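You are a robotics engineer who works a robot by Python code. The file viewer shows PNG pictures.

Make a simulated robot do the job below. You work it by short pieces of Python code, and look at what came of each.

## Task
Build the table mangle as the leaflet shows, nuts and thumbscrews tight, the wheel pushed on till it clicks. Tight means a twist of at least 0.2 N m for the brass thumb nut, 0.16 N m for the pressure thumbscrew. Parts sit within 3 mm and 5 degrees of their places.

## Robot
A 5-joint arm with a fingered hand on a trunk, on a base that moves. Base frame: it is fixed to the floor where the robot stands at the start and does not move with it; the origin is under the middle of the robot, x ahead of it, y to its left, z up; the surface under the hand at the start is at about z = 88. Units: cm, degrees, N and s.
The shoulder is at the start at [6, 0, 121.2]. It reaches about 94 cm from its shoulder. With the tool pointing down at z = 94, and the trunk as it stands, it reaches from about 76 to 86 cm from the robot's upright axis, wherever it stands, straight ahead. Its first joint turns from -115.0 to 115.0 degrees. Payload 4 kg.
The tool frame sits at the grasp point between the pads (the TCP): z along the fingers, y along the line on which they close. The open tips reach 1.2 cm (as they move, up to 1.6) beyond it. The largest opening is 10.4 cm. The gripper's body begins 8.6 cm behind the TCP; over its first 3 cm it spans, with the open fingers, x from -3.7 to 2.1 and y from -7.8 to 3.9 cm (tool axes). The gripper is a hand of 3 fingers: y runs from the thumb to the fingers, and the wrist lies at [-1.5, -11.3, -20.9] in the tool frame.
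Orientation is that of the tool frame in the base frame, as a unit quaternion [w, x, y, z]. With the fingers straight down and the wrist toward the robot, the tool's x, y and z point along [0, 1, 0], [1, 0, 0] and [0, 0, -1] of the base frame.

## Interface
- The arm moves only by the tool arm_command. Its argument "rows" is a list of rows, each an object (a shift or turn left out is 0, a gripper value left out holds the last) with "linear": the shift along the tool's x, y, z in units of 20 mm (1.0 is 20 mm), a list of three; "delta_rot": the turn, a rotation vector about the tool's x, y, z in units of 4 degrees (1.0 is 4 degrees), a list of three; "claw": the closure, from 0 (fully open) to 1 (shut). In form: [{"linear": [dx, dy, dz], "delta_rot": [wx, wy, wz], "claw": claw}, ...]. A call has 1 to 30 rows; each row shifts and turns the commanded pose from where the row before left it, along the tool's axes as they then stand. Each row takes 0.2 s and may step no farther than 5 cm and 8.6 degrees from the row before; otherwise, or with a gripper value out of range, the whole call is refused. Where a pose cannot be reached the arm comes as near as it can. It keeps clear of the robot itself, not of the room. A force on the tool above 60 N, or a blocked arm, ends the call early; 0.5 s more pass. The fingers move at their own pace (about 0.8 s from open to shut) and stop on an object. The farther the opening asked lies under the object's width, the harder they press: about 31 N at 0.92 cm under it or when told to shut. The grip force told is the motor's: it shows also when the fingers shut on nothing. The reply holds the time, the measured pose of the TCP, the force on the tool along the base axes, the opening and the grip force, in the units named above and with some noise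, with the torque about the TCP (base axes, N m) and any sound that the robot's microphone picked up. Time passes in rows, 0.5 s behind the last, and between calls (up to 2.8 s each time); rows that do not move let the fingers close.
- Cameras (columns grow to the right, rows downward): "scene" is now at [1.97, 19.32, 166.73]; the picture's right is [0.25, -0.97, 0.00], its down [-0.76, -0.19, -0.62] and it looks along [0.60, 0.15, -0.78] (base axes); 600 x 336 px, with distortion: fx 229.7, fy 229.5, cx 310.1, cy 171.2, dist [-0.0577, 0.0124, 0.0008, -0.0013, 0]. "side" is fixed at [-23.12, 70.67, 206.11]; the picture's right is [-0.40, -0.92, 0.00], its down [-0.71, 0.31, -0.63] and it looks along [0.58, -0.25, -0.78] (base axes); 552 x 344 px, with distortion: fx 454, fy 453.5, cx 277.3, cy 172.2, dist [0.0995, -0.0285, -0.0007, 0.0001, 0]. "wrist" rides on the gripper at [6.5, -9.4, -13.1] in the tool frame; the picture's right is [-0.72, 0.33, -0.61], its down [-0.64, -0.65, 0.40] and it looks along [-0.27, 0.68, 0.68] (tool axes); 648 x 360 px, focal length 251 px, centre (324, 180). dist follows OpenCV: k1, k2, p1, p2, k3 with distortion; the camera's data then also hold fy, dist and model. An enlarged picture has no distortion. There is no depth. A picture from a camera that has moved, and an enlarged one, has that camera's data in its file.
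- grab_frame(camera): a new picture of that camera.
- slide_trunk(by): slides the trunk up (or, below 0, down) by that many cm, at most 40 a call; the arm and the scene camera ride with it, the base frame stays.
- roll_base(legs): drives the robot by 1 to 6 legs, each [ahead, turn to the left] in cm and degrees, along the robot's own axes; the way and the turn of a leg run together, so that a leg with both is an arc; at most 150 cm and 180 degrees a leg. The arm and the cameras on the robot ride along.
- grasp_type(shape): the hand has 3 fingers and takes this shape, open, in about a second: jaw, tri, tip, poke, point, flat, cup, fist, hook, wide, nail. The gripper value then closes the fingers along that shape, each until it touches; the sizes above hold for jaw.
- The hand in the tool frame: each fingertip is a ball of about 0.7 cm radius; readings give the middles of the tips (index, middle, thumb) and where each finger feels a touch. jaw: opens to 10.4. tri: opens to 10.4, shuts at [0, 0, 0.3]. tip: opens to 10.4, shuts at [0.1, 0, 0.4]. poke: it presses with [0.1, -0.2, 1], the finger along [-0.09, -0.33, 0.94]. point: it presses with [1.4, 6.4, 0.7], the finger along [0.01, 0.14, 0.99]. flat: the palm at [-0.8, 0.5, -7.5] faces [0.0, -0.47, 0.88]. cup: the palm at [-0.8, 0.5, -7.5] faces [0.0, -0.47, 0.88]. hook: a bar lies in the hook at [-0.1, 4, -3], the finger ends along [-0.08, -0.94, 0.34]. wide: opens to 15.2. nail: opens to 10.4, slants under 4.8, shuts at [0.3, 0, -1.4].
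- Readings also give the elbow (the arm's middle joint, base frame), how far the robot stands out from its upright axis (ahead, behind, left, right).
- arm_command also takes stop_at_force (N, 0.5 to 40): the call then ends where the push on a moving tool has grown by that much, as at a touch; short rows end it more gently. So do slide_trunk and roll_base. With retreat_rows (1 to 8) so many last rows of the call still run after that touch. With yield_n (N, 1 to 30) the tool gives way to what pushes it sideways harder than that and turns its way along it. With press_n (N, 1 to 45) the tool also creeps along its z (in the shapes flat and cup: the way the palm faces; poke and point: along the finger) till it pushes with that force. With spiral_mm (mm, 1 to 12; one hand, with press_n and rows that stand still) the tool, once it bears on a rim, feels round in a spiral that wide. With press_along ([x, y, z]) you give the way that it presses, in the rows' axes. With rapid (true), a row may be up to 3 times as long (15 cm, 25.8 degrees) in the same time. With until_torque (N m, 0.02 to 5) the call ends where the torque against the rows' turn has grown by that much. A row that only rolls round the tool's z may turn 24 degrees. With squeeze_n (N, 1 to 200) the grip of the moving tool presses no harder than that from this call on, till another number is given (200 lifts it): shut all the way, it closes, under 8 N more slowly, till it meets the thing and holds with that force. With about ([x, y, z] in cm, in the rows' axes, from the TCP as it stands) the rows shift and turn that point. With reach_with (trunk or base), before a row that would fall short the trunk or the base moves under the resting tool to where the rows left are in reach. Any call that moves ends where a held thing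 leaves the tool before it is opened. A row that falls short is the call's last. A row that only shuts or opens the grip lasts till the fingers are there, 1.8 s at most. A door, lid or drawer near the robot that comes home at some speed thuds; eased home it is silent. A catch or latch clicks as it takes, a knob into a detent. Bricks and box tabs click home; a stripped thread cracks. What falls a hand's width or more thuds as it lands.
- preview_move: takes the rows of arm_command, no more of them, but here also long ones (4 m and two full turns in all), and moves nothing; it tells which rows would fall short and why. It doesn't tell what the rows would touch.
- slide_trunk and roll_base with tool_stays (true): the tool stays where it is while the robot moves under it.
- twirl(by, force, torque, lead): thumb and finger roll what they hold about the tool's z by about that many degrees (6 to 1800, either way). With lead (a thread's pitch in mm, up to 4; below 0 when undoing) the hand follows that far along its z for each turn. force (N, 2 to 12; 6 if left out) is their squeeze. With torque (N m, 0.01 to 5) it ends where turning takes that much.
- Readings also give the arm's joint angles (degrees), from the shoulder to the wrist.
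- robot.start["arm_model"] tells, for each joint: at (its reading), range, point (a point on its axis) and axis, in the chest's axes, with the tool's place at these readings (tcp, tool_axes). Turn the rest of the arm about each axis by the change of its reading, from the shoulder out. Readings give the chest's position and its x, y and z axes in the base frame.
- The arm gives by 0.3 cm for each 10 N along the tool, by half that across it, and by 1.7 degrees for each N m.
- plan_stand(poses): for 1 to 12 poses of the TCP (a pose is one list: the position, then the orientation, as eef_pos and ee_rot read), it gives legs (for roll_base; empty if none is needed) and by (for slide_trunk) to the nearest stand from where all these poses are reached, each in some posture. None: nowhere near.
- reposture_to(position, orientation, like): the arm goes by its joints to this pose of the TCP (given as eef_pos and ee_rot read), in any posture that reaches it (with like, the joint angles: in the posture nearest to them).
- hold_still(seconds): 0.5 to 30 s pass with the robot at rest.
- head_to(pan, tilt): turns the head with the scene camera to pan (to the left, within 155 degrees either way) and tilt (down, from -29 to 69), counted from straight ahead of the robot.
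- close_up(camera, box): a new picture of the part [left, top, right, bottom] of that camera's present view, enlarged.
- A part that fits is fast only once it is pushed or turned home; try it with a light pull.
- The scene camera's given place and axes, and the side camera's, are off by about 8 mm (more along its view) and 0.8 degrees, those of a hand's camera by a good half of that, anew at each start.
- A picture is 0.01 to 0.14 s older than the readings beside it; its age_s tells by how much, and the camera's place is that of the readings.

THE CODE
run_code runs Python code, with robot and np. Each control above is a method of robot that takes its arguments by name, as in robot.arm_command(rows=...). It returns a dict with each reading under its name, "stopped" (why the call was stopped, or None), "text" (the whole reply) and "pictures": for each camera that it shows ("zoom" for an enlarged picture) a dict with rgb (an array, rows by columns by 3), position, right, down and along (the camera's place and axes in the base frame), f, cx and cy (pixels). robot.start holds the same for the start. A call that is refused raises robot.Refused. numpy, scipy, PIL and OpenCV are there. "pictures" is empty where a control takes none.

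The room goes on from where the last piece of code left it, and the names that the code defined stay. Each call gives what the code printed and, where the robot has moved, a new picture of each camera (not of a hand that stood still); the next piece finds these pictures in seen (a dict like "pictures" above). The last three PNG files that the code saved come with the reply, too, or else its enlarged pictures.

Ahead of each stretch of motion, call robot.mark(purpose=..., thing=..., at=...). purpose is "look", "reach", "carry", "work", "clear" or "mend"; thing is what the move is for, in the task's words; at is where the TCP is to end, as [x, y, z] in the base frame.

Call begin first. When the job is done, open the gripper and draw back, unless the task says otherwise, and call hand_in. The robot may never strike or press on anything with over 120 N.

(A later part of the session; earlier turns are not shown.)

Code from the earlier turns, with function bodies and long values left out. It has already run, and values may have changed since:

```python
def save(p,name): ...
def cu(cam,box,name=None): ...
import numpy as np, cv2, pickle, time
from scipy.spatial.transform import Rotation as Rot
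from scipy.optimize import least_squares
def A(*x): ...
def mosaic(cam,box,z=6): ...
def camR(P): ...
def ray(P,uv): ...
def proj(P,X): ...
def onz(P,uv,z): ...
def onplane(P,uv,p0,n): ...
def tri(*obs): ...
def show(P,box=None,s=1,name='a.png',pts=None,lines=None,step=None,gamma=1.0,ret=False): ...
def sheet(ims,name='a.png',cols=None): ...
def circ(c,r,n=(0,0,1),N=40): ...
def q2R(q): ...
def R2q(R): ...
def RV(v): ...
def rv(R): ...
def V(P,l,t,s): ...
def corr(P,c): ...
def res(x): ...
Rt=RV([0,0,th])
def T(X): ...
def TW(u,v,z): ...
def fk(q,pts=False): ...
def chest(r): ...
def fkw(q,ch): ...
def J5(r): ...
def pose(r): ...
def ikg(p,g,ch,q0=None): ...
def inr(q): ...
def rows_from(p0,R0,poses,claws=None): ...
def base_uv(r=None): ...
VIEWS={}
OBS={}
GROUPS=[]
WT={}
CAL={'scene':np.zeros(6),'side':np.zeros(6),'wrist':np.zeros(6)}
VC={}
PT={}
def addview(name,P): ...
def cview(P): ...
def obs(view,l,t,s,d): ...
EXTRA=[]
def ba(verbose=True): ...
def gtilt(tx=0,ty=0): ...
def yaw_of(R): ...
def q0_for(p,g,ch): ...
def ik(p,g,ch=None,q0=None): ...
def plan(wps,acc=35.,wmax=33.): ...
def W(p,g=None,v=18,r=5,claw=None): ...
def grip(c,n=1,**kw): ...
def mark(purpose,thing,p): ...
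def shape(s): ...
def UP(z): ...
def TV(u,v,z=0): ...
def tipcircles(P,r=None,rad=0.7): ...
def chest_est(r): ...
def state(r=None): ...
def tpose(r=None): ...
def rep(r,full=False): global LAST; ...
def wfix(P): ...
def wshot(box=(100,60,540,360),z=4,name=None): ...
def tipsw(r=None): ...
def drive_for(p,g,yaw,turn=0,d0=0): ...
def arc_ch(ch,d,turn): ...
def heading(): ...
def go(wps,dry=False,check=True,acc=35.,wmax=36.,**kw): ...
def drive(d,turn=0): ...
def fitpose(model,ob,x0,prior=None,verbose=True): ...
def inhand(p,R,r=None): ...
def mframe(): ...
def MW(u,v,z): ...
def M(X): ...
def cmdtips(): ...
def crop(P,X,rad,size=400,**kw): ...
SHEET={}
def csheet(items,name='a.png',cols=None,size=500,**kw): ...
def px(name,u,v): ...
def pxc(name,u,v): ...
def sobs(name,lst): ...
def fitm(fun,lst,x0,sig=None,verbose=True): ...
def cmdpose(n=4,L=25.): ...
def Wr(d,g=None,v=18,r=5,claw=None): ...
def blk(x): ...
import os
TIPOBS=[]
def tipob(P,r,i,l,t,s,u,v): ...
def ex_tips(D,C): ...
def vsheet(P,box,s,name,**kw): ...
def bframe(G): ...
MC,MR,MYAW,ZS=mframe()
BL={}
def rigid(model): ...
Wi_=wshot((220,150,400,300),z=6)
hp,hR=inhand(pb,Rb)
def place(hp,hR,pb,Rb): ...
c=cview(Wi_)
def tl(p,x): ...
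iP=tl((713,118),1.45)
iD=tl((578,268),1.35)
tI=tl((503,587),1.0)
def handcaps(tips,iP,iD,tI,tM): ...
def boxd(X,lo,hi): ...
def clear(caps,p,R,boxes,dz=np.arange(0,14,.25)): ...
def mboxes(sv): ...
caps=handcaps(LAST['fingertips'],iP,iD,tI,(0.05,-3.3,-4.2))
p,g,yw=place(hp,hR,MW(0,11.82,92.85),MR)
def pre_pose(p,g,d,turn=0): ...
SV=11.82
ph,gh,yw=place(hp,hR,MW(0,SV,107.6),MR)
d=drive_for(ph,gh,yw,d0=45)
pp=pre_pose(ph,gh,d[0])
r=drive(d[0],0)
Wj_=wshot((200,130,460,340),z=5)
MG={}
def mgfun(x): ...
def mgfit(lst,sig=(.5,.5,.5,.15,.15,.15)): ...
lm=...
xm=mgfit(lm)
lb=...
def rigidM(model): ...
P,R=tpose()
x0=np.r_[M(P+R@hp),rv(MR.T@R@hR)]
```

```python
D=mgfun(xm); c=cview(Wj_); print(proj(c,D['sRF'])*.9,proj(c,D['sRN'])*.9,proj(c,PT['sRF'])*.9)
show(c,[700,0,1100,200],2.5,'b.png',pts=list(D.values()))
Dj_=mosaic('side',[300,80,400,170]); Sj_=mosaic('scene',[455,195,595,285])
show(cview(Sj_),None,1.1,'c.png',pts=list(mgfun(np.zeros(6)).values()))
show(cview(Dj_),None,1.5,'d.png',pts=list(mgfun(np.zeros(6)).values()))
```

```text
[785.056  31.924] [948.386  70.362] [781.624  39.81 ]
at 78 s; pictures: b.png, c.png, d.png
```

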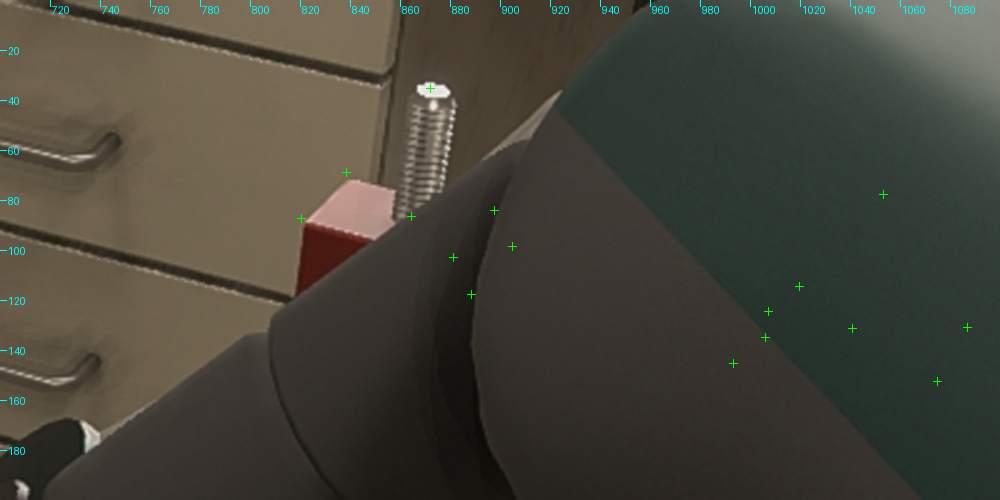

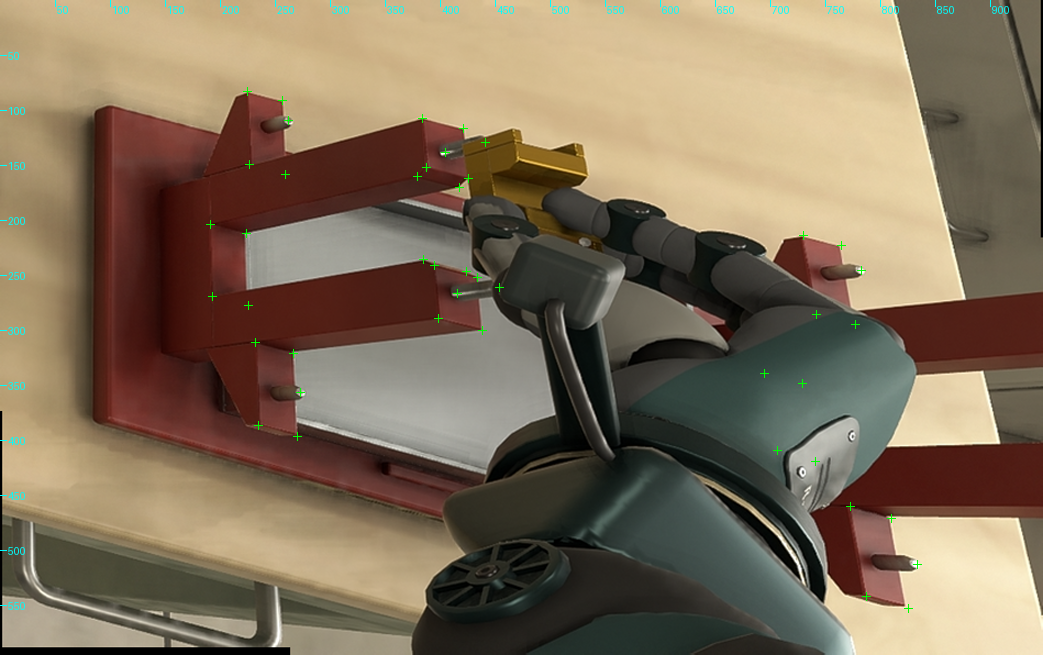

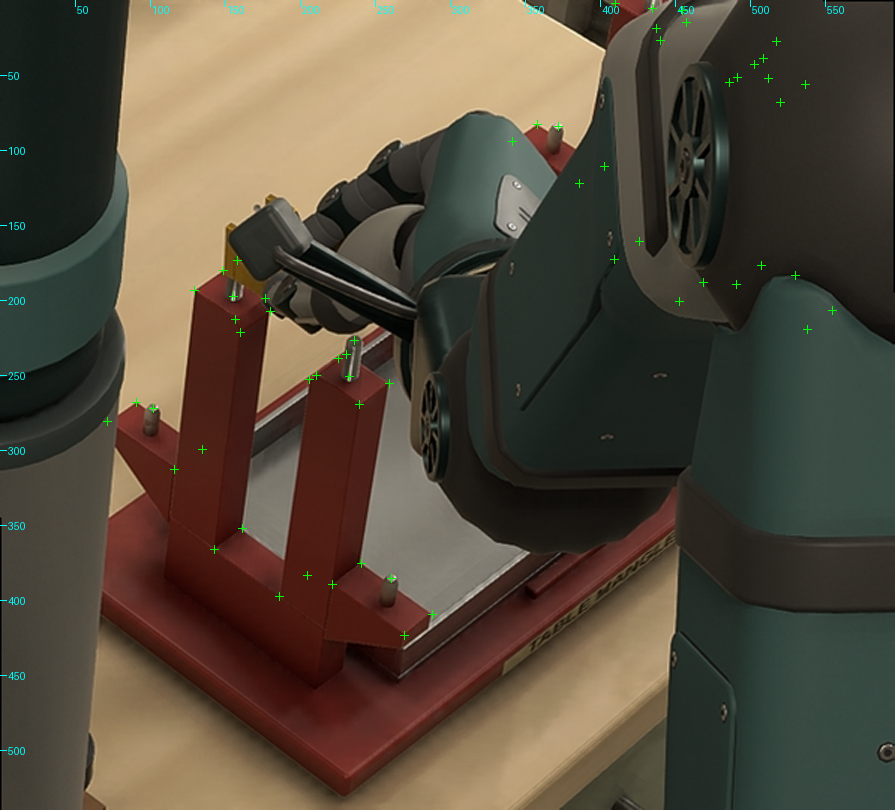

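```python
lib9=r'''
MG={}
for s,sv in (('L',11.8),('R',-11.8)):
    for a,sa in (('F',1),('N',-1)):
        MG['s'+s+a]=A(sa*2.8,sv,0); MG['d'+s+a]=A(sa*6.0,sv,-9.69); MG['sb'+s+a]=A(sa*2.8,sv,-1.77)
        for b,sb in (('l',1),('r',-1)):
            v=sv+sb*0.77; n=s+a+b
            MG['o'+n]=A(sa*3.98,v,-1.78); MG['c'+n]=A(sa*1.96,v,-1.78); MG['e'+n]=A(sa*1.67,v,-2.22); MG['f'+n]=A(sa*1.68,v,-13.5); MG['b'+n]=A(sa*4.02,v,-11.0); MG['t'+n]=A(sa*7.5,v,-11.0)
def mgw(m): return {k:TW(m[0],m[1],m[2])+Rt@RV([0,0,m[3]])@v for k,v in MG.items()}
def ba(verbose=True):
    global MP,MC,MR,MYAW,ZS
    ks=[k for k in OBS if len(OBS[k])>=2 and k not in MG]; km=[k for k in OBS if k in MG]; vs=list(VIEWS); cn=list(CAL); ka=ks+km
    for k in ks:
        if k not in PT: PT[k]=tri(*[(cview(v),uv) for v,uv in OBS[k].items()])[0]
    idx={v:[i for i,k in enumerate(ka) if v in OBS[k]] for v in vs}; vs=[v for v in vs if idx[v]]
    uvs={v:A([OBS[ka[i]][v] for i in idx[v]]) for v in vs}
    ws={v:A([WT.get(ka[i],0.6 if (ka[i] in MG and ka[i][0] not in 'sd') else 1.) for i in idx[v]]) for v in vs}
    Xm=A([MG[k] for k in km]); R0={v:camR(VIEWS[v]) for v in vs}; nv=len(vs)
    def un(x): return {c:x[6*i:6*i+6] for i,c in enumerate(cn)},{v:x[18+6*i:24+6*i] for i,v in enumerate(vs)},x[18+6*nv:22+6*nv],x[22+6*nv:].reshape(-1,3)
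    def full(m,X): return np.r_[X,TW(*m[:3])+Xm@(Rt@RV([0,0,m[3]])).T]
    def f(x):
        C,Vc,m,X=un(x); X=full(m,X); r=[]
        cc=A([C[VIEWS[v]['cam']]+Vc[v] for v in vs]); RR=Rot.from_rotvec(np.radians(cc[:,3:])).as_matrix()
        for j,v in enumerate(vs):
            P=VIEWS[v]; c=(X[idx[v]]-(P['position']+R0[v]@cc[j,:3]))@(R0[v]@RR[j])
            uv=c[:,:2]/c[:,2:]*P['f']+A(P['cx'],P['cy'])
            r.append(((uv-uvs[v])*ws[v][:,None]/(2.5 if P['cam']=='wrist' else 1.0)).ravel())
            sg=P.get('sig',{'side':(0.003,0.003),'scene':(0.08,0.08),'wrist':(0.07,0.06)}[P['cam']])
            r.append(np.r_[Vc[v][:3]/sg[0],Vc[v][3:]/sg[1]])
        for c in cn:
            s=0.7 if c=='wrist' else 1; r.append(np.r_[C[c][:3]/A(.5,.5,.9)/s,C[c][3:]/(.5*s)])
        D=dict(zip(ka,X))
        for g in GROUPS:
            z=A([D[k][2] for k in g if k in D and k not in MG])
            if len(z)>1: r.append((z-z.mean())/0.02)
        for e in EXTRA: r.append(np.atleast_1d(e(D,C)))
        return np.concatenate(r)
    x0=np.concatenate([CAL[c] for c in cn]+[VC[v] for v in vs]+[MP]+[PT[k] for k in ks])
    s=least_squares(f,x0,loss='soft_l1',f_scale=2.0,max_nfev=20)
    C,Vc,m,X=un(s.x); CAL.update(C); VC.update(Vc); MP=m; PT.update(dict(zip(ks,X))); PT.update(mgw(m)); X=full(m,X)
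    MC=TW(m[0],m[1],0); MR=Rt@RV([0,0,m[3]]); MYAW=m[3]; ZS=m[2]
    print('cost',round(s.cost,1),'n',len(s.fun),'frame',MP,'wrist',CAL['wrist'])
    for v in (vs if verbose is True else (verbose or [])):
        e=np.linalg.norm(proj(cview(v),X[idx[v]])-uvs[v],axis=1); j=int(np.argmax(e))
        print(' ',v,VC[v].round(2),'rms',e.mean().round(2),'max',ka[idx[v][j]],e[j].round(1))
def rigidM(model): return lambda x:{k:MC+MR@x[:3]+MR@RV(x[3:6])@A(v) for k,v in model.items()}
def anchor(lst):
    """shift views so that frame points fit; lst of (sheet,name,u,v)"""
    D=mgw(MP); by={}
    for s,k,u,v in lst:
        P,uv=px(s,u,v); by.setdefault(id(P),[P,[]])[1].append((D[k] if k in D else PT[k],uv))
    for P,o in by.values():
        if 'name' not in P: P['name']='tmp%d'%id(P)
        X=A([a for a,b in o]); U=A([b for a,b in o]); sg={'side':(0.03,0.02),'scene':(0.1,0.08),'wrist':(0.12,0.1)}[P['cam']]
        def f(c): return np.r_[((proj(corr(P,CAL[P['cam']]+c),X)-U)/(3 if P['cam']=='wrist' else 1.2)).ravel(),c[:3]/sg[0],c[3:]/sg[1]]
        s=least_squares(f,np.zeros(6),loss='soft_l1',f_scale=2.); VC[P['name']]=s.x
        print('anchor',P['cam'],'shift(M)',(MR.T@camR(P)@s.x[:3]).round(2),s.x[3:].round(2),'res',s.fun[:-6].round(1))
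'''
open('/workdir/lib9.py','w').write(lib9); exec(lib9)
for a,b in dict(pLN_nl='oLNl',pLN_nr='oLNr',pLF_fr='oLFr',pLF_cl='cLFl',pLF_cr='cLFr',pLF_dl='eLFl',pLF_dr='eLFr',slL_fl='fLFl',slL_fr='fLFr',brk_l='bLNl',brk_r='bLNr').items():
    OBS[b]=OBS.pop(a); PT.pop(a)
MP=np.r_[T(MC)[:2],ZS,MYAW]
addview('Wj',Wj_); addview('Sj',Sj_); addview('Dj',Dj_)
sobs('a.png',[('oLFl',294,527),('cLFl',372,566),('eLFl',387,588),('fLFl',413,879),('fLFr',447,830),('eLNl',536,668),('oLNl',650,711),('bLNr',652,900),('dLF',285,687),('sRF',786,32),('tLFl',226,716),('tLFr',267,670)])
SHEET['sj']=([(Sj_,0,0,1.1,1.1)],1,10**5,10**5); SHEET['dj']=([(Dj_,0,0,1.5,1.5)],1,10**5,10**5)
sobs('sj',[('oLFl',423,119),('oLNl',438,320),('oLNr',482,331),('dLF',288,122),('dLN',300,393),('dRF',859,271),('dRN',915,565),('tLFl',247,93),('tLNl',257,425)])
for v in VIEWS.values(): wfix(v)
TIPW=[(P,tipsw(r)[i],uv) for P,r,i,uv in TIPOBS]
ba()
print(T(PT['n2']),ex_tips(PT,CAL).round(1))
lb2=lb+[('sj',)+x for x in [('LF',519,128),('RF',583,144),('LFb',462,143)]]+[('dj','LF',226,226)]
xb=fitm(rigidM(BL),lb2,x0,[.3,.3,.3,3,3,3])
```

```text
cost 59.1 n 590 frame [ 65.759 -24.136 106.488  -1.049] wrist [ 0.422 -0.453 -0.657 -0.267  0.146 -0.111]
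  S0 [ 0.01 -0.03  0.    0.01 -0.01  0.  ] rms 0.63 max baLN 2.5
  D0 [ 0. -0. -0.  0.  0. -0.] rms 0.55 max matRN 1.7
  W0 [ 0.01  0.01  0.01 -0.01  0.02 -0.03] rms 2.13 max trRN 7.5
  S2 [ 0.    0.03 -0.01  0.   -0.01  0.  ] rms 0.72 max trRN 4.4
  D2 [-0.  0.  0. -0. -0.  0.] rms 0.9 max fLFl 2.7
  S3 [-0.01  0.01  0.01 -0.01  0.01  0.01] rms 0.83 max fLFr 1.5
  W4 [ 0.04  0.03  0.01 -0.    0.02 -0.02] rms 2.25 max trLN 3.0
  W5 [ 0.    0.02 -0.01 -0.01 -0.   -0.  ] rms 0.38 max p1 0.4
  W7 [ 0.   -0.02 -0.    0.   -0.    0.  ] rms 0.33 max dLN 0.3
  S7 [ 0.01  0.01 -0.   -0.01  0.01 -0.  ] rms 0.22 max sLN 0.3
  W6 [ 0.04 -0.02  0.    0.    0.03  0.01] rms 1.24 max n2 1.5
  W9 [-0.   -0.01  0.01  0.   -0.    0.01] rms 1.12 max sLF 1.8
  Wb [-0.02 -0.   -0.03  0.   -0.01  0.02] rms 2.26 max sLF 3.5
  Wc [-0.03 -0.02 -0.03  0.   -0.01  0.  ] rms 0.93 max sp1 1.3
  Wf [-0.06 -0.06  0.    0.02 -0.02  0.01] rms 1.27 max sp2 1.8
  Wg [-0.   -0.04  0.01  0.01 -0.    0.  ] rms 0.82 max g1LF 1.2
  Wj [-0.06  0.1  -0.02 -0.04 -0.02  0.  ] rms 1.82 max fLFl 4.1
  Sj [-0.   -0.01 -0.    0.    0.01 -0.02] rms 0.52 max tLNl 1.5
[68.95 26.45 90.33] [ 0.2 -1.   0.6 -1.9 -0.6 -0.2 -1.4  1.   0.4  0.9  0.3  0.4 -0.8 -0.2 -0.2  0.1  0.7  0.5  0.2  0.2 -0.2 -0.9]
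fit [  0.04  12.19 107.46  -0.08   2.46   1.01] res [-0.7 -1.2  0.2  0.1 -0.3 -1.1 -0.2  0.1 -0.4 -1.1 -0.3  0.2  2.7  0.4 -4.3  0.5 -0.8  1.1  0.1  0.4 -0.1  0.3]
at 78 s; pictures: none, as the robot has not moved
```

```python
SV=11.8; ZP=ZS-1.78; ZF=ZS-13.5
hp,hR=inhand(MC+MR@xb[:3],MR@RV(xb[3:6]))
def target(hp,hR,pb,Rb):
    """TCP place and tilt that put the part's origin at pb, upright as Rb; yaw is what the stand gives"""
    p,g,yw=place(hp,hR,pb,Rb)
    for i in range(2):
        q,e,R=ik(p,g); p=pb-R@hp
    return p,g,round((yaw_of(R)-yw+180)%360-180,2)
p,g,ey=target(hp,hR,MW(0,SV,ZP+0.5),MR); print(ey)
r=go([W(p+UP(1.2),g,v=5,r=0.5),W(p,g,v=3)],stop_at_force=4)
Wk_=wshot((240,170,380,300),z=6); Sk_=mosaic('scene',[465,195,565,255]); Dk_=mosaic('side',[305,95,385,150])
X=MW(0,SV,ZP)
vsheet(Wk_,None,1.2,'a.png',gamma=0.8); csheet([(Sk_,X,5),(Dk_,X,5)],'b.png',2,size=560,gamma=0.8)
```

```text
-0.25
t=79.5 tcp=[ 64.65 -11.89 107.2 ] F=[-0.4, 0.0, -0.8] T=[0.01, 0.02, -0.04] w=1.61 g=13.8 q=[-47.1  29.2 125.  -37.5  51. ] stop=None
   | touch: [[0.33, 0.76, 0.1], [-0.97, 1.27, 0.3], [0.04, -0.89, 0.22]]
   err [ 0.01  0.03 -0.12] yaw -81.93 g [-0.694 -0.179  0.697]
at 79 s; pictures: scene, wrist, side, a.png, b.png
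```

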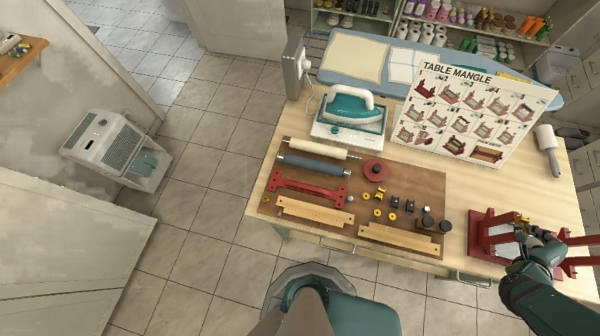

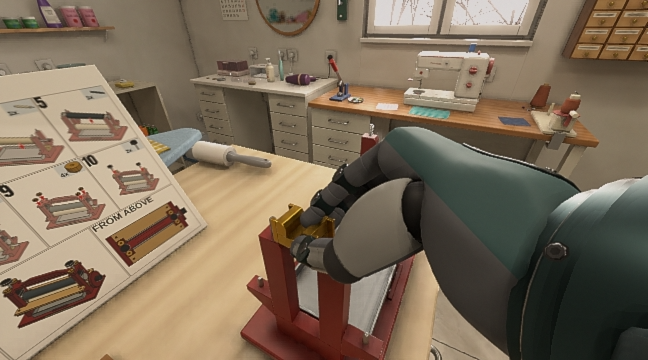

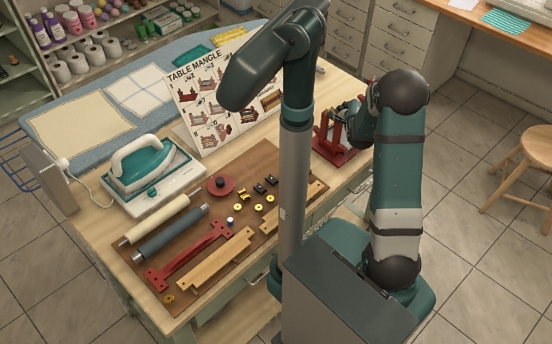

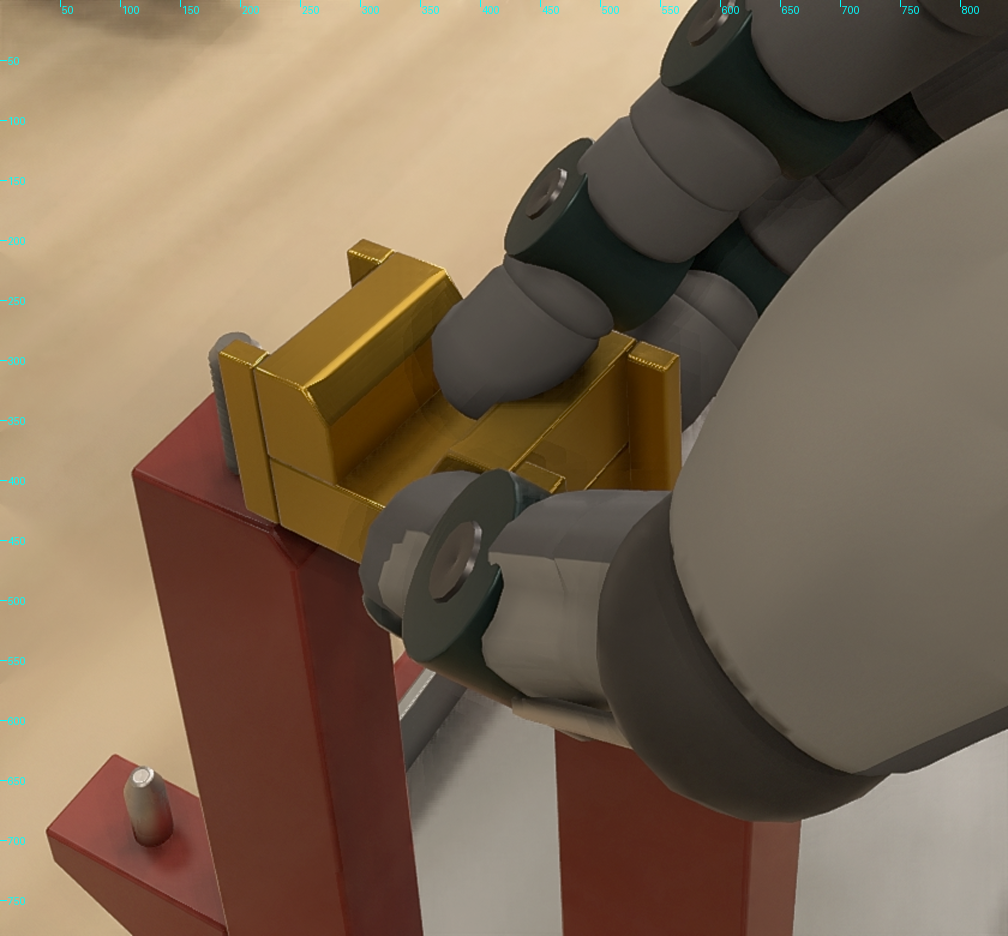

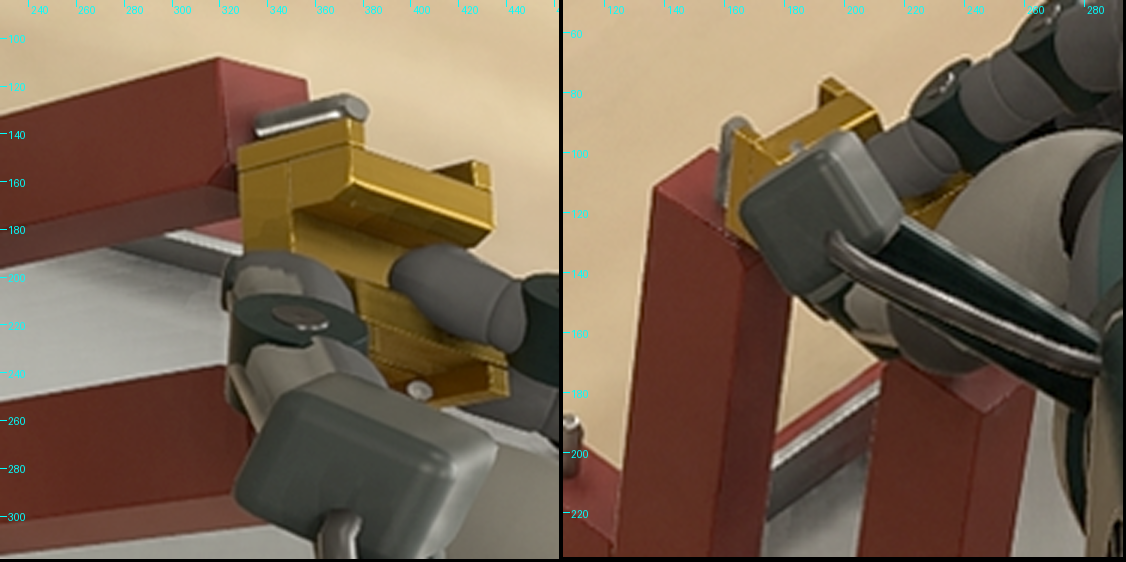

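```python
anchor([('a.png',)+x for x in [('oLFl',133,471),('cLFl',272,530),('eLFl',296,567),('dLF',142,775),('tLFl',46,831),('tLFr',114,754)]]+[('b.png',)+x for x in [('oLFl',220,57),('oLFr',306,79),('cLFl',228,163),('oLFl',654,188),('oLFr',710,148),('oLNl',985,412),('eLNl',880,367)]])
BL['RFi']=A(2.1,-.89,2.1); BL['LFwb']=A(1.62,1.19,0)
lb=[('a.png',)+x for x in [('LF',219,353),('RF',363,238),('LFb',247,511),('RN',680,354),('LFi',235,339),('RFi',347,251),('LFf',335,484),('LFw',256,370),('LFwb',278,524)]]+[('b.png',)+x for x in [('LF',349,119),('RF',487,161),('LFb',237,148),('RN',510,394),('LF',733,131),('RF',832,78)]]
P,R=tpose(); x0=np.r_[M(P+R@hp),rv(MR.T@R@hR)]; print(x0)
xb=fitm(rigidM(BL),lb,x0,[.3,.3,.3,3,3,3])
for f in ('a.png','b.png'): os.remove(f)
```

```text
anchor wrist shift(M) [ 0.07 -0.05  0.07] [ 0.05 -0.    0.02] res [-0.3 -0.3 -0.2  0.3  0.1  0.2  0.3  0.3 -0.1 -0.5  0.1 -0.5]
anchor scene shift(M) [-0.    0.01 -0.  ] [-0. -0.  0.] res [-0.5 -0.1  0.7  0.2 -0.3 -0.1]
anchor side shift(M) [-0. -0. -0.] [-0.  0.  0.] res [-0.3 -0.2  0.4 -0.2 -0.8  0.9  0.7 -0.4]
[  0.01   11.84  105.08    0.093   0.203  -0.224]
fit [ -0.09  11.73 105.3    2.15   3.4   -3.99] res [-0.6  0.5 -0.2  1.  -0.6 -1.6  0.4  0.   0.7 -0.  -0.5  1.1  1.8  0.1 -1.5 -0.4  0.1 -0.7 -0.8 -0.7  0.5  1.1  0.5 -0.3  0.3  0.8 -0.1  0.4 -0.6
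  0.2]
at 79 s; pictures: none, as the robot has not moved
```

```python
hp,hR=inhand(MC+MR@xb[:3],MR@RV(xb[3:6]))
off=MR@A(0.07,-0.05,0.07)   # this view's offset is already in the anchored cameras
hp=hp-tpose()[1].T@off*0
for pit in (0,3,5,7):
    print(pit,target(hp,hR,MW(0,SV,ZP+0.4),MR@RV([0,pit,0]))[2])
p,g,ey=target(hp,hR,MW(0,SV+0.03,ZP+0.45),MR@RV([0,6,0]))
p2,g2,ey=target(hp,hR,MW(0,SV+0.03,ZP-0.75),MR@RV([0,6,0]))
r=go([W(p,g,v=2,r=0.1),W(p2,g2,v=1.5)],stop_at_force=3)
Wl_=wshot((240,170,380,300),z=6); Sl_=mosaic('scene',[465,195,565,255])
vsheet(Wl_,None,1.0,'a.png',gamma=0.8); csheet([(Sl_,X,5)],'b.png',1,size=560,gamma=0.8)
```

```text
0 -4.14
3 -3.25
5 -2.59
7 -1.88
t=81.2 tcp=[ 64.75 -11.82 106.6 ] F=[0.2, -0.9, -0.6] T=[0.04, 0.01, 0.0] w=1.72 g=13.9 q=[-47.3  29.7 124.4 -36.7  47.4] stop=stopped in row 6: the force on the tool changed by as much as was asked; the commanded pose now lies on the row's line, as far along as the tool got
   | touch: [[0.25, 0.8, 0.04], [-1.07, 1.4, 0.43], [-0.1, -0.93, 0.17]]
   | stopped in row 6: the force on the tool changed by as much as was asked; the commanded pose now lies on the row's line, as far along as the tool got
   err [-0.07 -0.06  0.71] yaw -79.52 g [-0.654 -0.203  0.729]
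at 81 s; pictures: scene, wrist, side, a.png, b.png
```

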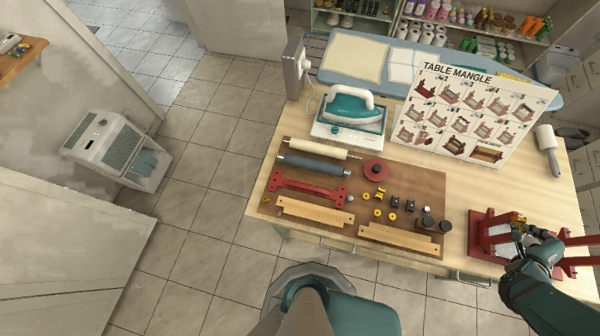

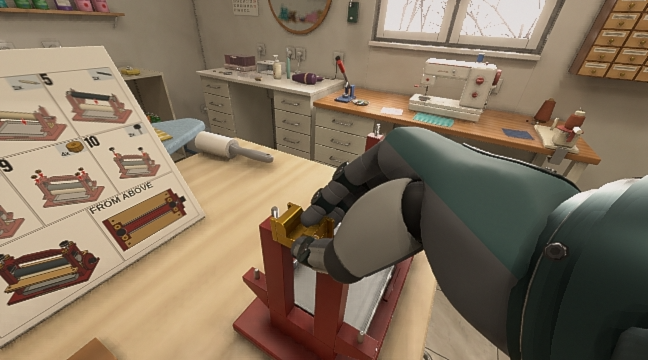

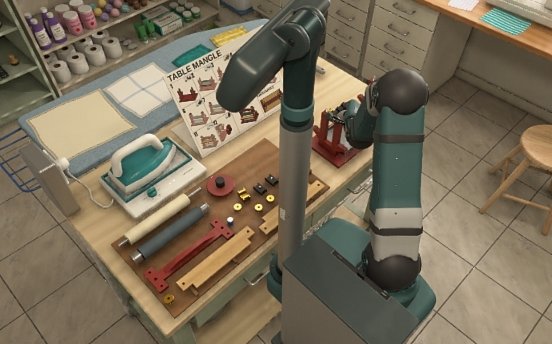

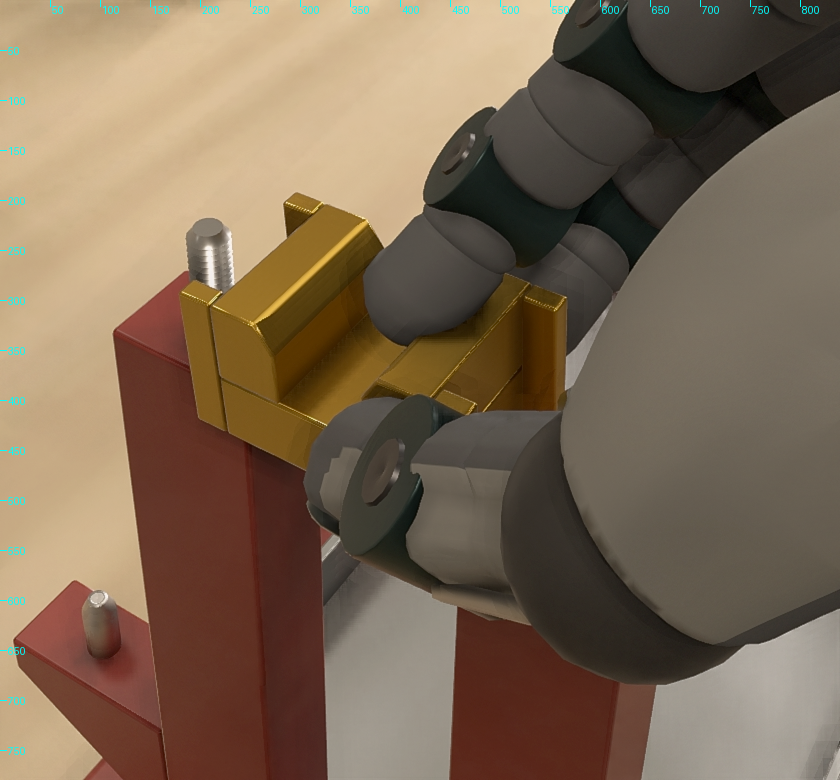

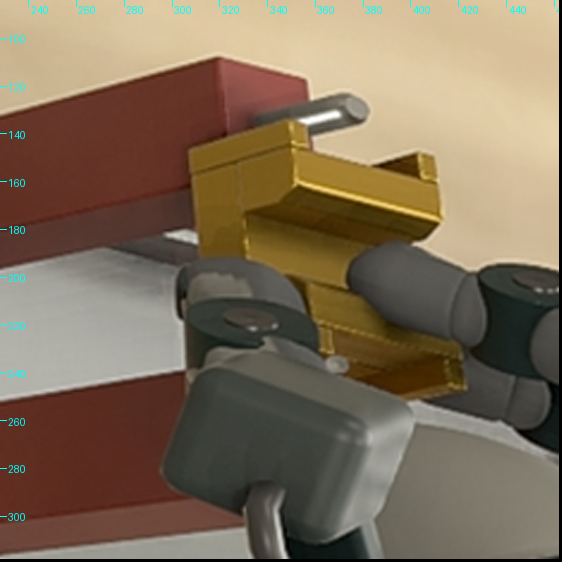

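```python
anchor([('a.png',)+x for x in [('oLFl',114,331),('sLF',209,228),('dLF',98,598),('tLFl',14,641),('tLFr',75,580)]]+[('b.png',)+x for x in [('oLFl',220,57),('oLFr',306,79),('sLF',353,109)]])
lb=[('a.png',)+x for x in [('LF',181,292),('RF',297,192),('LFb',200,419),('RN',567,297),('LFi',195,281),('RFi',284,203),('LFf',277,401),('LFw',213,309),('LFwb',226,431)]]+[('b.png',)+x for x in [('LF',290,120),('RF',433,153),('LFb',189,150),('RN',467,389)]]
P,R=tpose(); x0=np.r_[M(P+R@hp),rv(MR.T@R@hR)]; print(x0)
xb=fitm(rigidM(BL),lb,x0,[.3,.3,.3,3,3,3])
D=rigidM(BL)(xb); print({k:M(D[k]) for k in ('LFb','RFb','LNb','RNb')},ZP)
for f in ('a.png','b.png'): os.remove(f)
```

```text
anchor wrist shift(M) [ 0.07  0.04 -0.01] [ 0.01 -0.02  0.02] res [-0.2 -0.2  0.1  0.5  0.3  0.3 -0.3 -0.6 -0.2 -0.2]
anchor scene shift(M) [0. 0. 0.] [-0. -0. -0.] res [-0.9 -0.1  0.3  0.2  0.5 -0.1]
[ -0.07   11.77  104.67    0.075   6.01   -2.264]
fit [  0.03  11.82 104.59  -0.97   3.18  -0.65] res [-0.7  0.5  0.   0.8 -0.4 -1.3  0.4 -0.2  0.1 -0.6 -0.3  1.1  2.3  0.3 -1.6 -1.2  0.6 -0.6 -1.1 -0.5 -0.1  1.1 -0.1 -0.1 -0.1  0.4]
{'LFb': array([  2.14,  12.99, 104.45]), 'RFb': array([  2.11,  10.61, 104.49]), 'LNb': array([ -2.06,  13.04, 104.68]), 'RNb': array([ -2.08,  10.66, 104.72])} 104.70756319923092
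at 81 s; pictures: none, as the robot has not moved
```

```python
hp,hR=inhand(MC+MR@xb[:3],MR@RV(xb[3:6]))
p,g,ey=target(hp,hR,MW(0,SV,ZP-1.2),MR@RV([-1,2.5,0])); p2,g2,ey2=target(hp,hR,MW(0,SV,ZP-3),MR@RV([-0.5,1,0])); print(ey,ey2)
r=go([W(p,g,v=2,r=0.3),W(p2,g2,v=2.5)],stop_at_force=5)
```

```text
-0.93 -1.67
t=83.4 tcp=[ 64.57 -11.86 103.61] F=[1.9, -0.1, -1.7] T=[-0.01, -0.01, 0.02] w=1.72 g=14.0 q=[-47.1  34.9 124.5 -43.3  49.1] stop=None
   | touch: [[0.21, 0.79, 0.02], [-1.03, 1.47, 0.45], [-0.11, -0.88, 0.17]]
   err [-0.08 -0.02 -0.06] yaw -80.89 g [-0.679 -0.205  0.705]
at 83 s; pictures: scene, wrist, side
```

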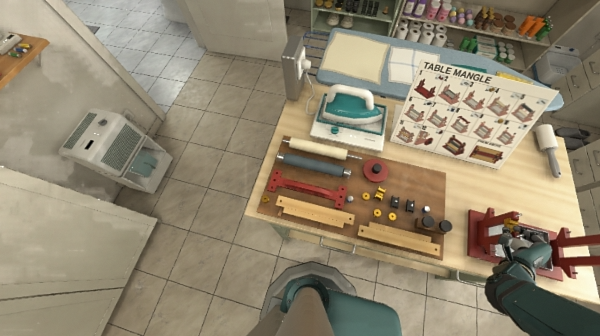

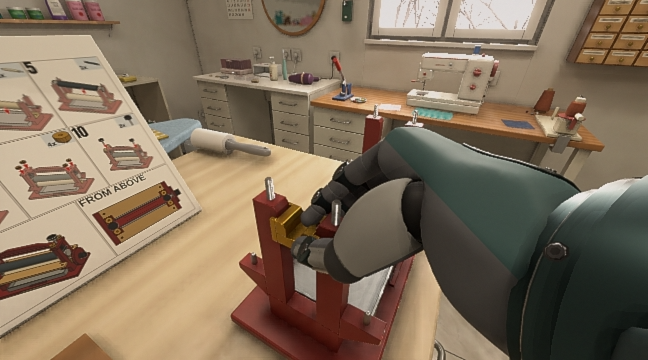

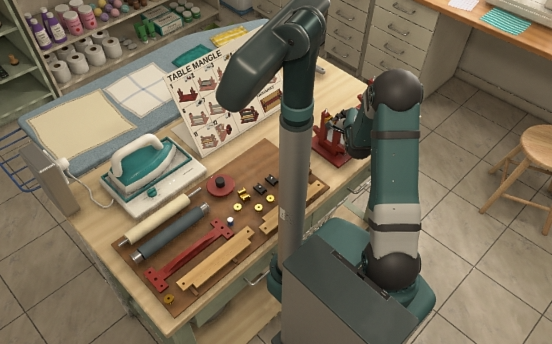

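```python
p2,g2,ey2=target(hp,hR,MW(0.08,SV,ZF-0.15),MR@RV([-0.5,1,0]))
r=go([W(p2,g2,v=2.5)],stop_at_force=6)
P,R=tpose(); print(M(P+R@hp),ZF)
Wm_=wshot((220,150,400,320),z=4); vsheet(Wm_,None,1.2,'a.png',gamma=0.7)
```

```text
t=87.7 tcp=[ 64.7  -11.83  94.88] F=[0.3, -0.1, 1.4] T=[0.0, 0.01, 0.05] w=1.62 g=14.1 q=[-47.2  49.5 119.7 -53.1  49.2] stop=None
   | touch: [[0.68, 1.5, -1.62], [-1.15, 1.26, 0.33], [-0.07, -0.94, 0.19]]
   err [-0.03  0.01  0.07] yaw -80.85 g [-0.68  -0.204  0.705]
[ 0.05 11.8  92.91] 92.98756319923092
at 88 s; pictures: scene, wrist, side, a.png
```

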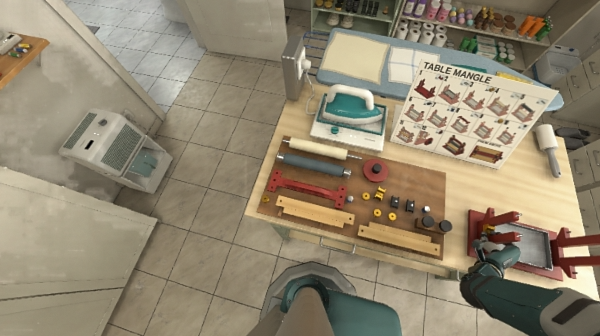

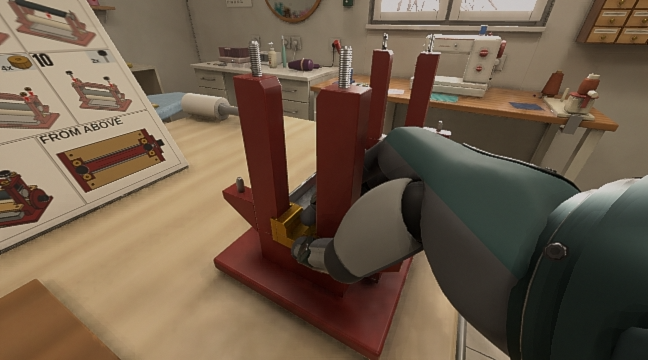

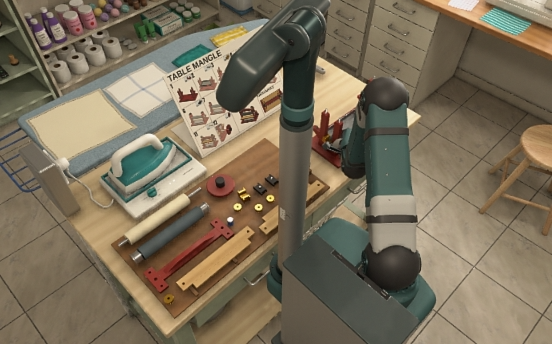

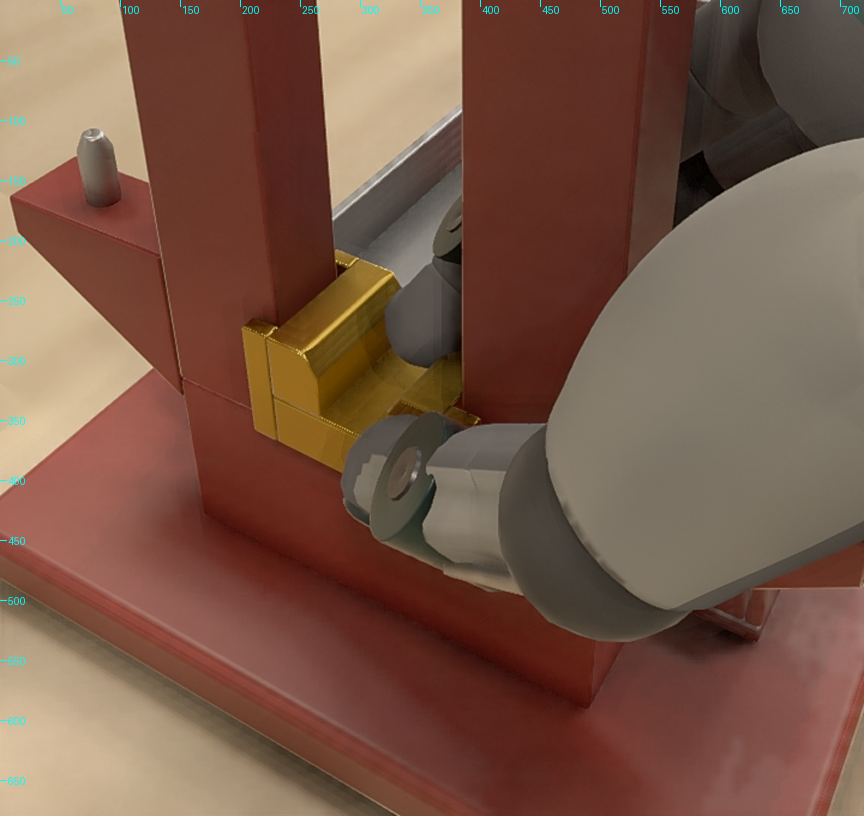

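```python
print([(hR.T@(A(t)-hp)).round(2) for t in LAST['fingertips']])
mark('clear','brass bearing block',MW(-9,12,110))
r=grip(0.6)
P,R=tpose()
r=go([Wr(-R[:,2]*4+UP(1.5),v=8,r=2.5),W(MW(-9,14,104),v=16)])
Wn_=wshot((150,130,400,360),z=3); vsheet(Wn_,None,1.2,'a.png',gamma=0.8)
G2=fitm(blk,[('f',)+x for x in [('LF',339,362),('RF',428,439),('LN',145,527),('RN',253,612),('LNb',134,545),('RNb',236,626)]],[71,22,-12,90.75,4.2,2.37,88.65],[9,9,30,.1,.03,.03,.1])
```

```text
[array([-0.55, -0.27,  2.28]), array([-1.64, -1.67,  1.28]), array([-1.49,  1.73,  1.52])]
t=89.0 tcp=[ 64.7  -11.83  94.85] F=[0.16, -0.41, 0.46] T=[0.01, 0.04, 0.0] w=4.33 g=0.0 q=[-47.2  49.6 119.7 -53.3  49.2] stop=None
t=90.8 tcp=[ 56.92  -9.99 103.94] F=[0.3, 0.6, 0.0] T=[0.01, 0.0, 0.01] w=4.34 g=0.1 q=[-42.9  29.1 137.8 -50.7  49.5] stop=None
   err [-0.1  -0.01 -0.06] yaw -85.32 g [-0.682 -0.2    0.703]
fit [ 71.05  21.98 -12.99  90.71   4.2    2.38  88.69] res [ 0.  -0.5 -0.4  0.1  0.6 -0.2  0.5  0.8  0.1  0.2 -0.9 -0.3]
at 91 s; pictures: scene, wrist, side, a.png
```

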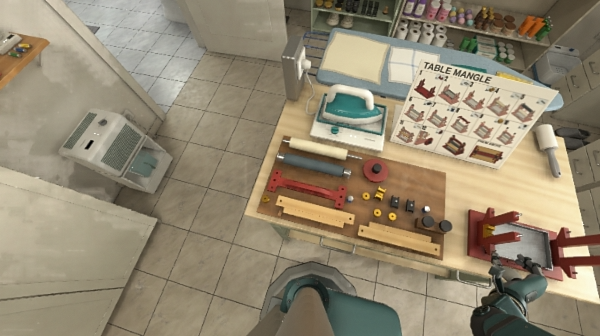

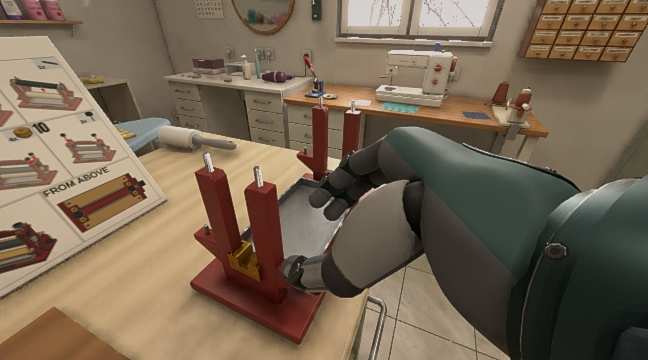

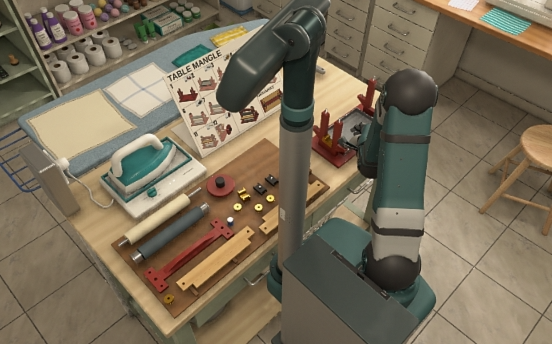

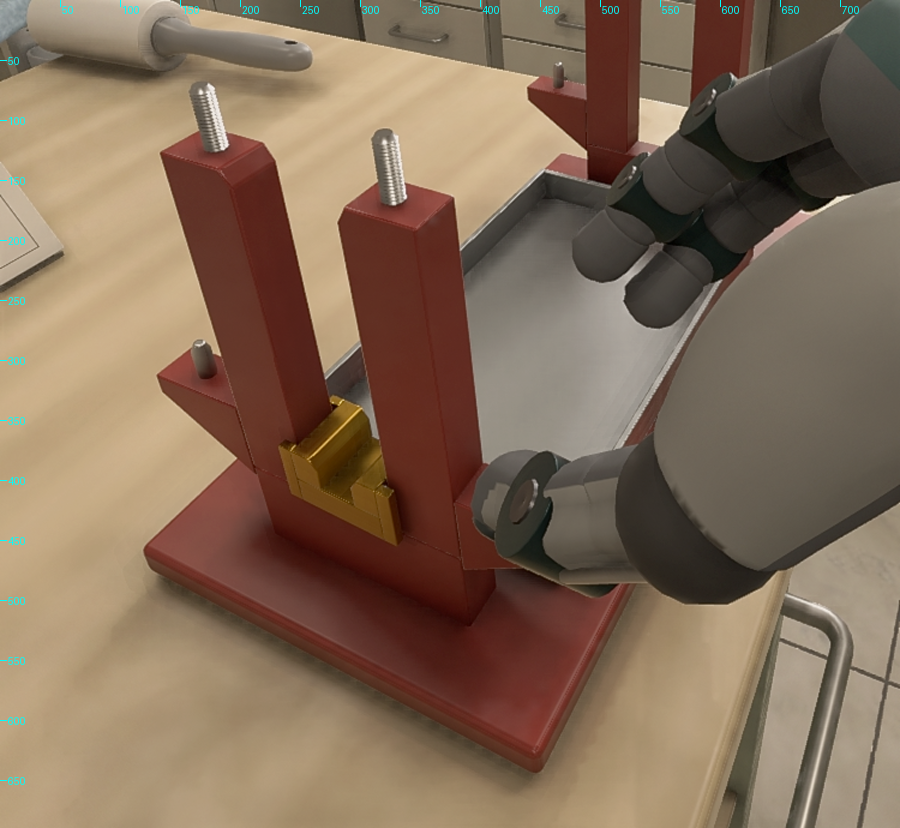

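```python
addview('Wn',Wn_); sobs('a.png',[('sLF',201,87),('sLN',383,134),('oLFl',161,153),('oLNl',414,231),('oLNr',454,198),('dLF',201,344),('dRF',558,64),('tLFl',158,376)])
print(hR.T@(-hp))
c,R=bframe(G2); GB2=A(-0.675,-0.19,0.713); GB2/=np.linalg.norm(GB2)
pg=c+R@A(-1.08,0.12,90.8)
d=drive_for(pg,GB2,-80+G2[2]+2.5,d0=-60); print(d)
mark('reach','brass bearing block',pg)
r=drive(d[0],0)
print(drive_for(pg,GB2,-80+G2[2]+2.5))
r=go([W(pg+R@A(-2,4,8),GB2,v=24,r=6),W(pg+UP(2.8),GB2,v=12,claw=0.62)],wmax=40)
print(r['fingertips'])
Wo_=wshot((220,150,420,340),z=5); c=cview(Wo_); B=blk(G2)
vsheet(Wo_,None,1,'a.png',lines=tipcircles(c)+[[B['LF'],B['RF'],B['RN'],B['LN'],B['LF']]],pts=list(PT.values()))
```

```text
[-1.379  0.419  1.95 ]
(-57.49, array([-37.5,  73.1,  67.3, -23.3,  49.3]), np.float64(0.0), array([ 18.65,  89.09, 121.2 ]))
t=93.9 tcp=[ 56.84  47.74 104.02] F=[0.1, 0.5, -0.3] T=[-0.05, -0.01, -0.03] w=4.34 g=0.0 q=[-42.9  29.1 137.7 -50.6  49.5] stop=None
   base [ 18.68  89.45 121.21] -89.99
(0.39, array([-37.6,  73.2,  67.4, -23.4,  49.3]), np.float64(0.0), array([ 18.68,  89.05, 121.21]))
t=96.7 tcp=[70.02 22.38 93.51] F=[-1.2, 0.6, -0.4] T=[0.03, 0.02, -0.02] w=3.98 g=0.1 q=[-37.4  69.5  69.3 -21.4  49.1] stop=None
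   err [ 0.    0.04 -0.09] yaw -90.51 g [-0.671 -0.187  0.717]
[[0.53, 2.78, 0.52], [-0.96, 2.71, 0.44], [0.04, -2.81, 0.25]]
at 97 s; pictures: scene, wrist, side, a.png
```

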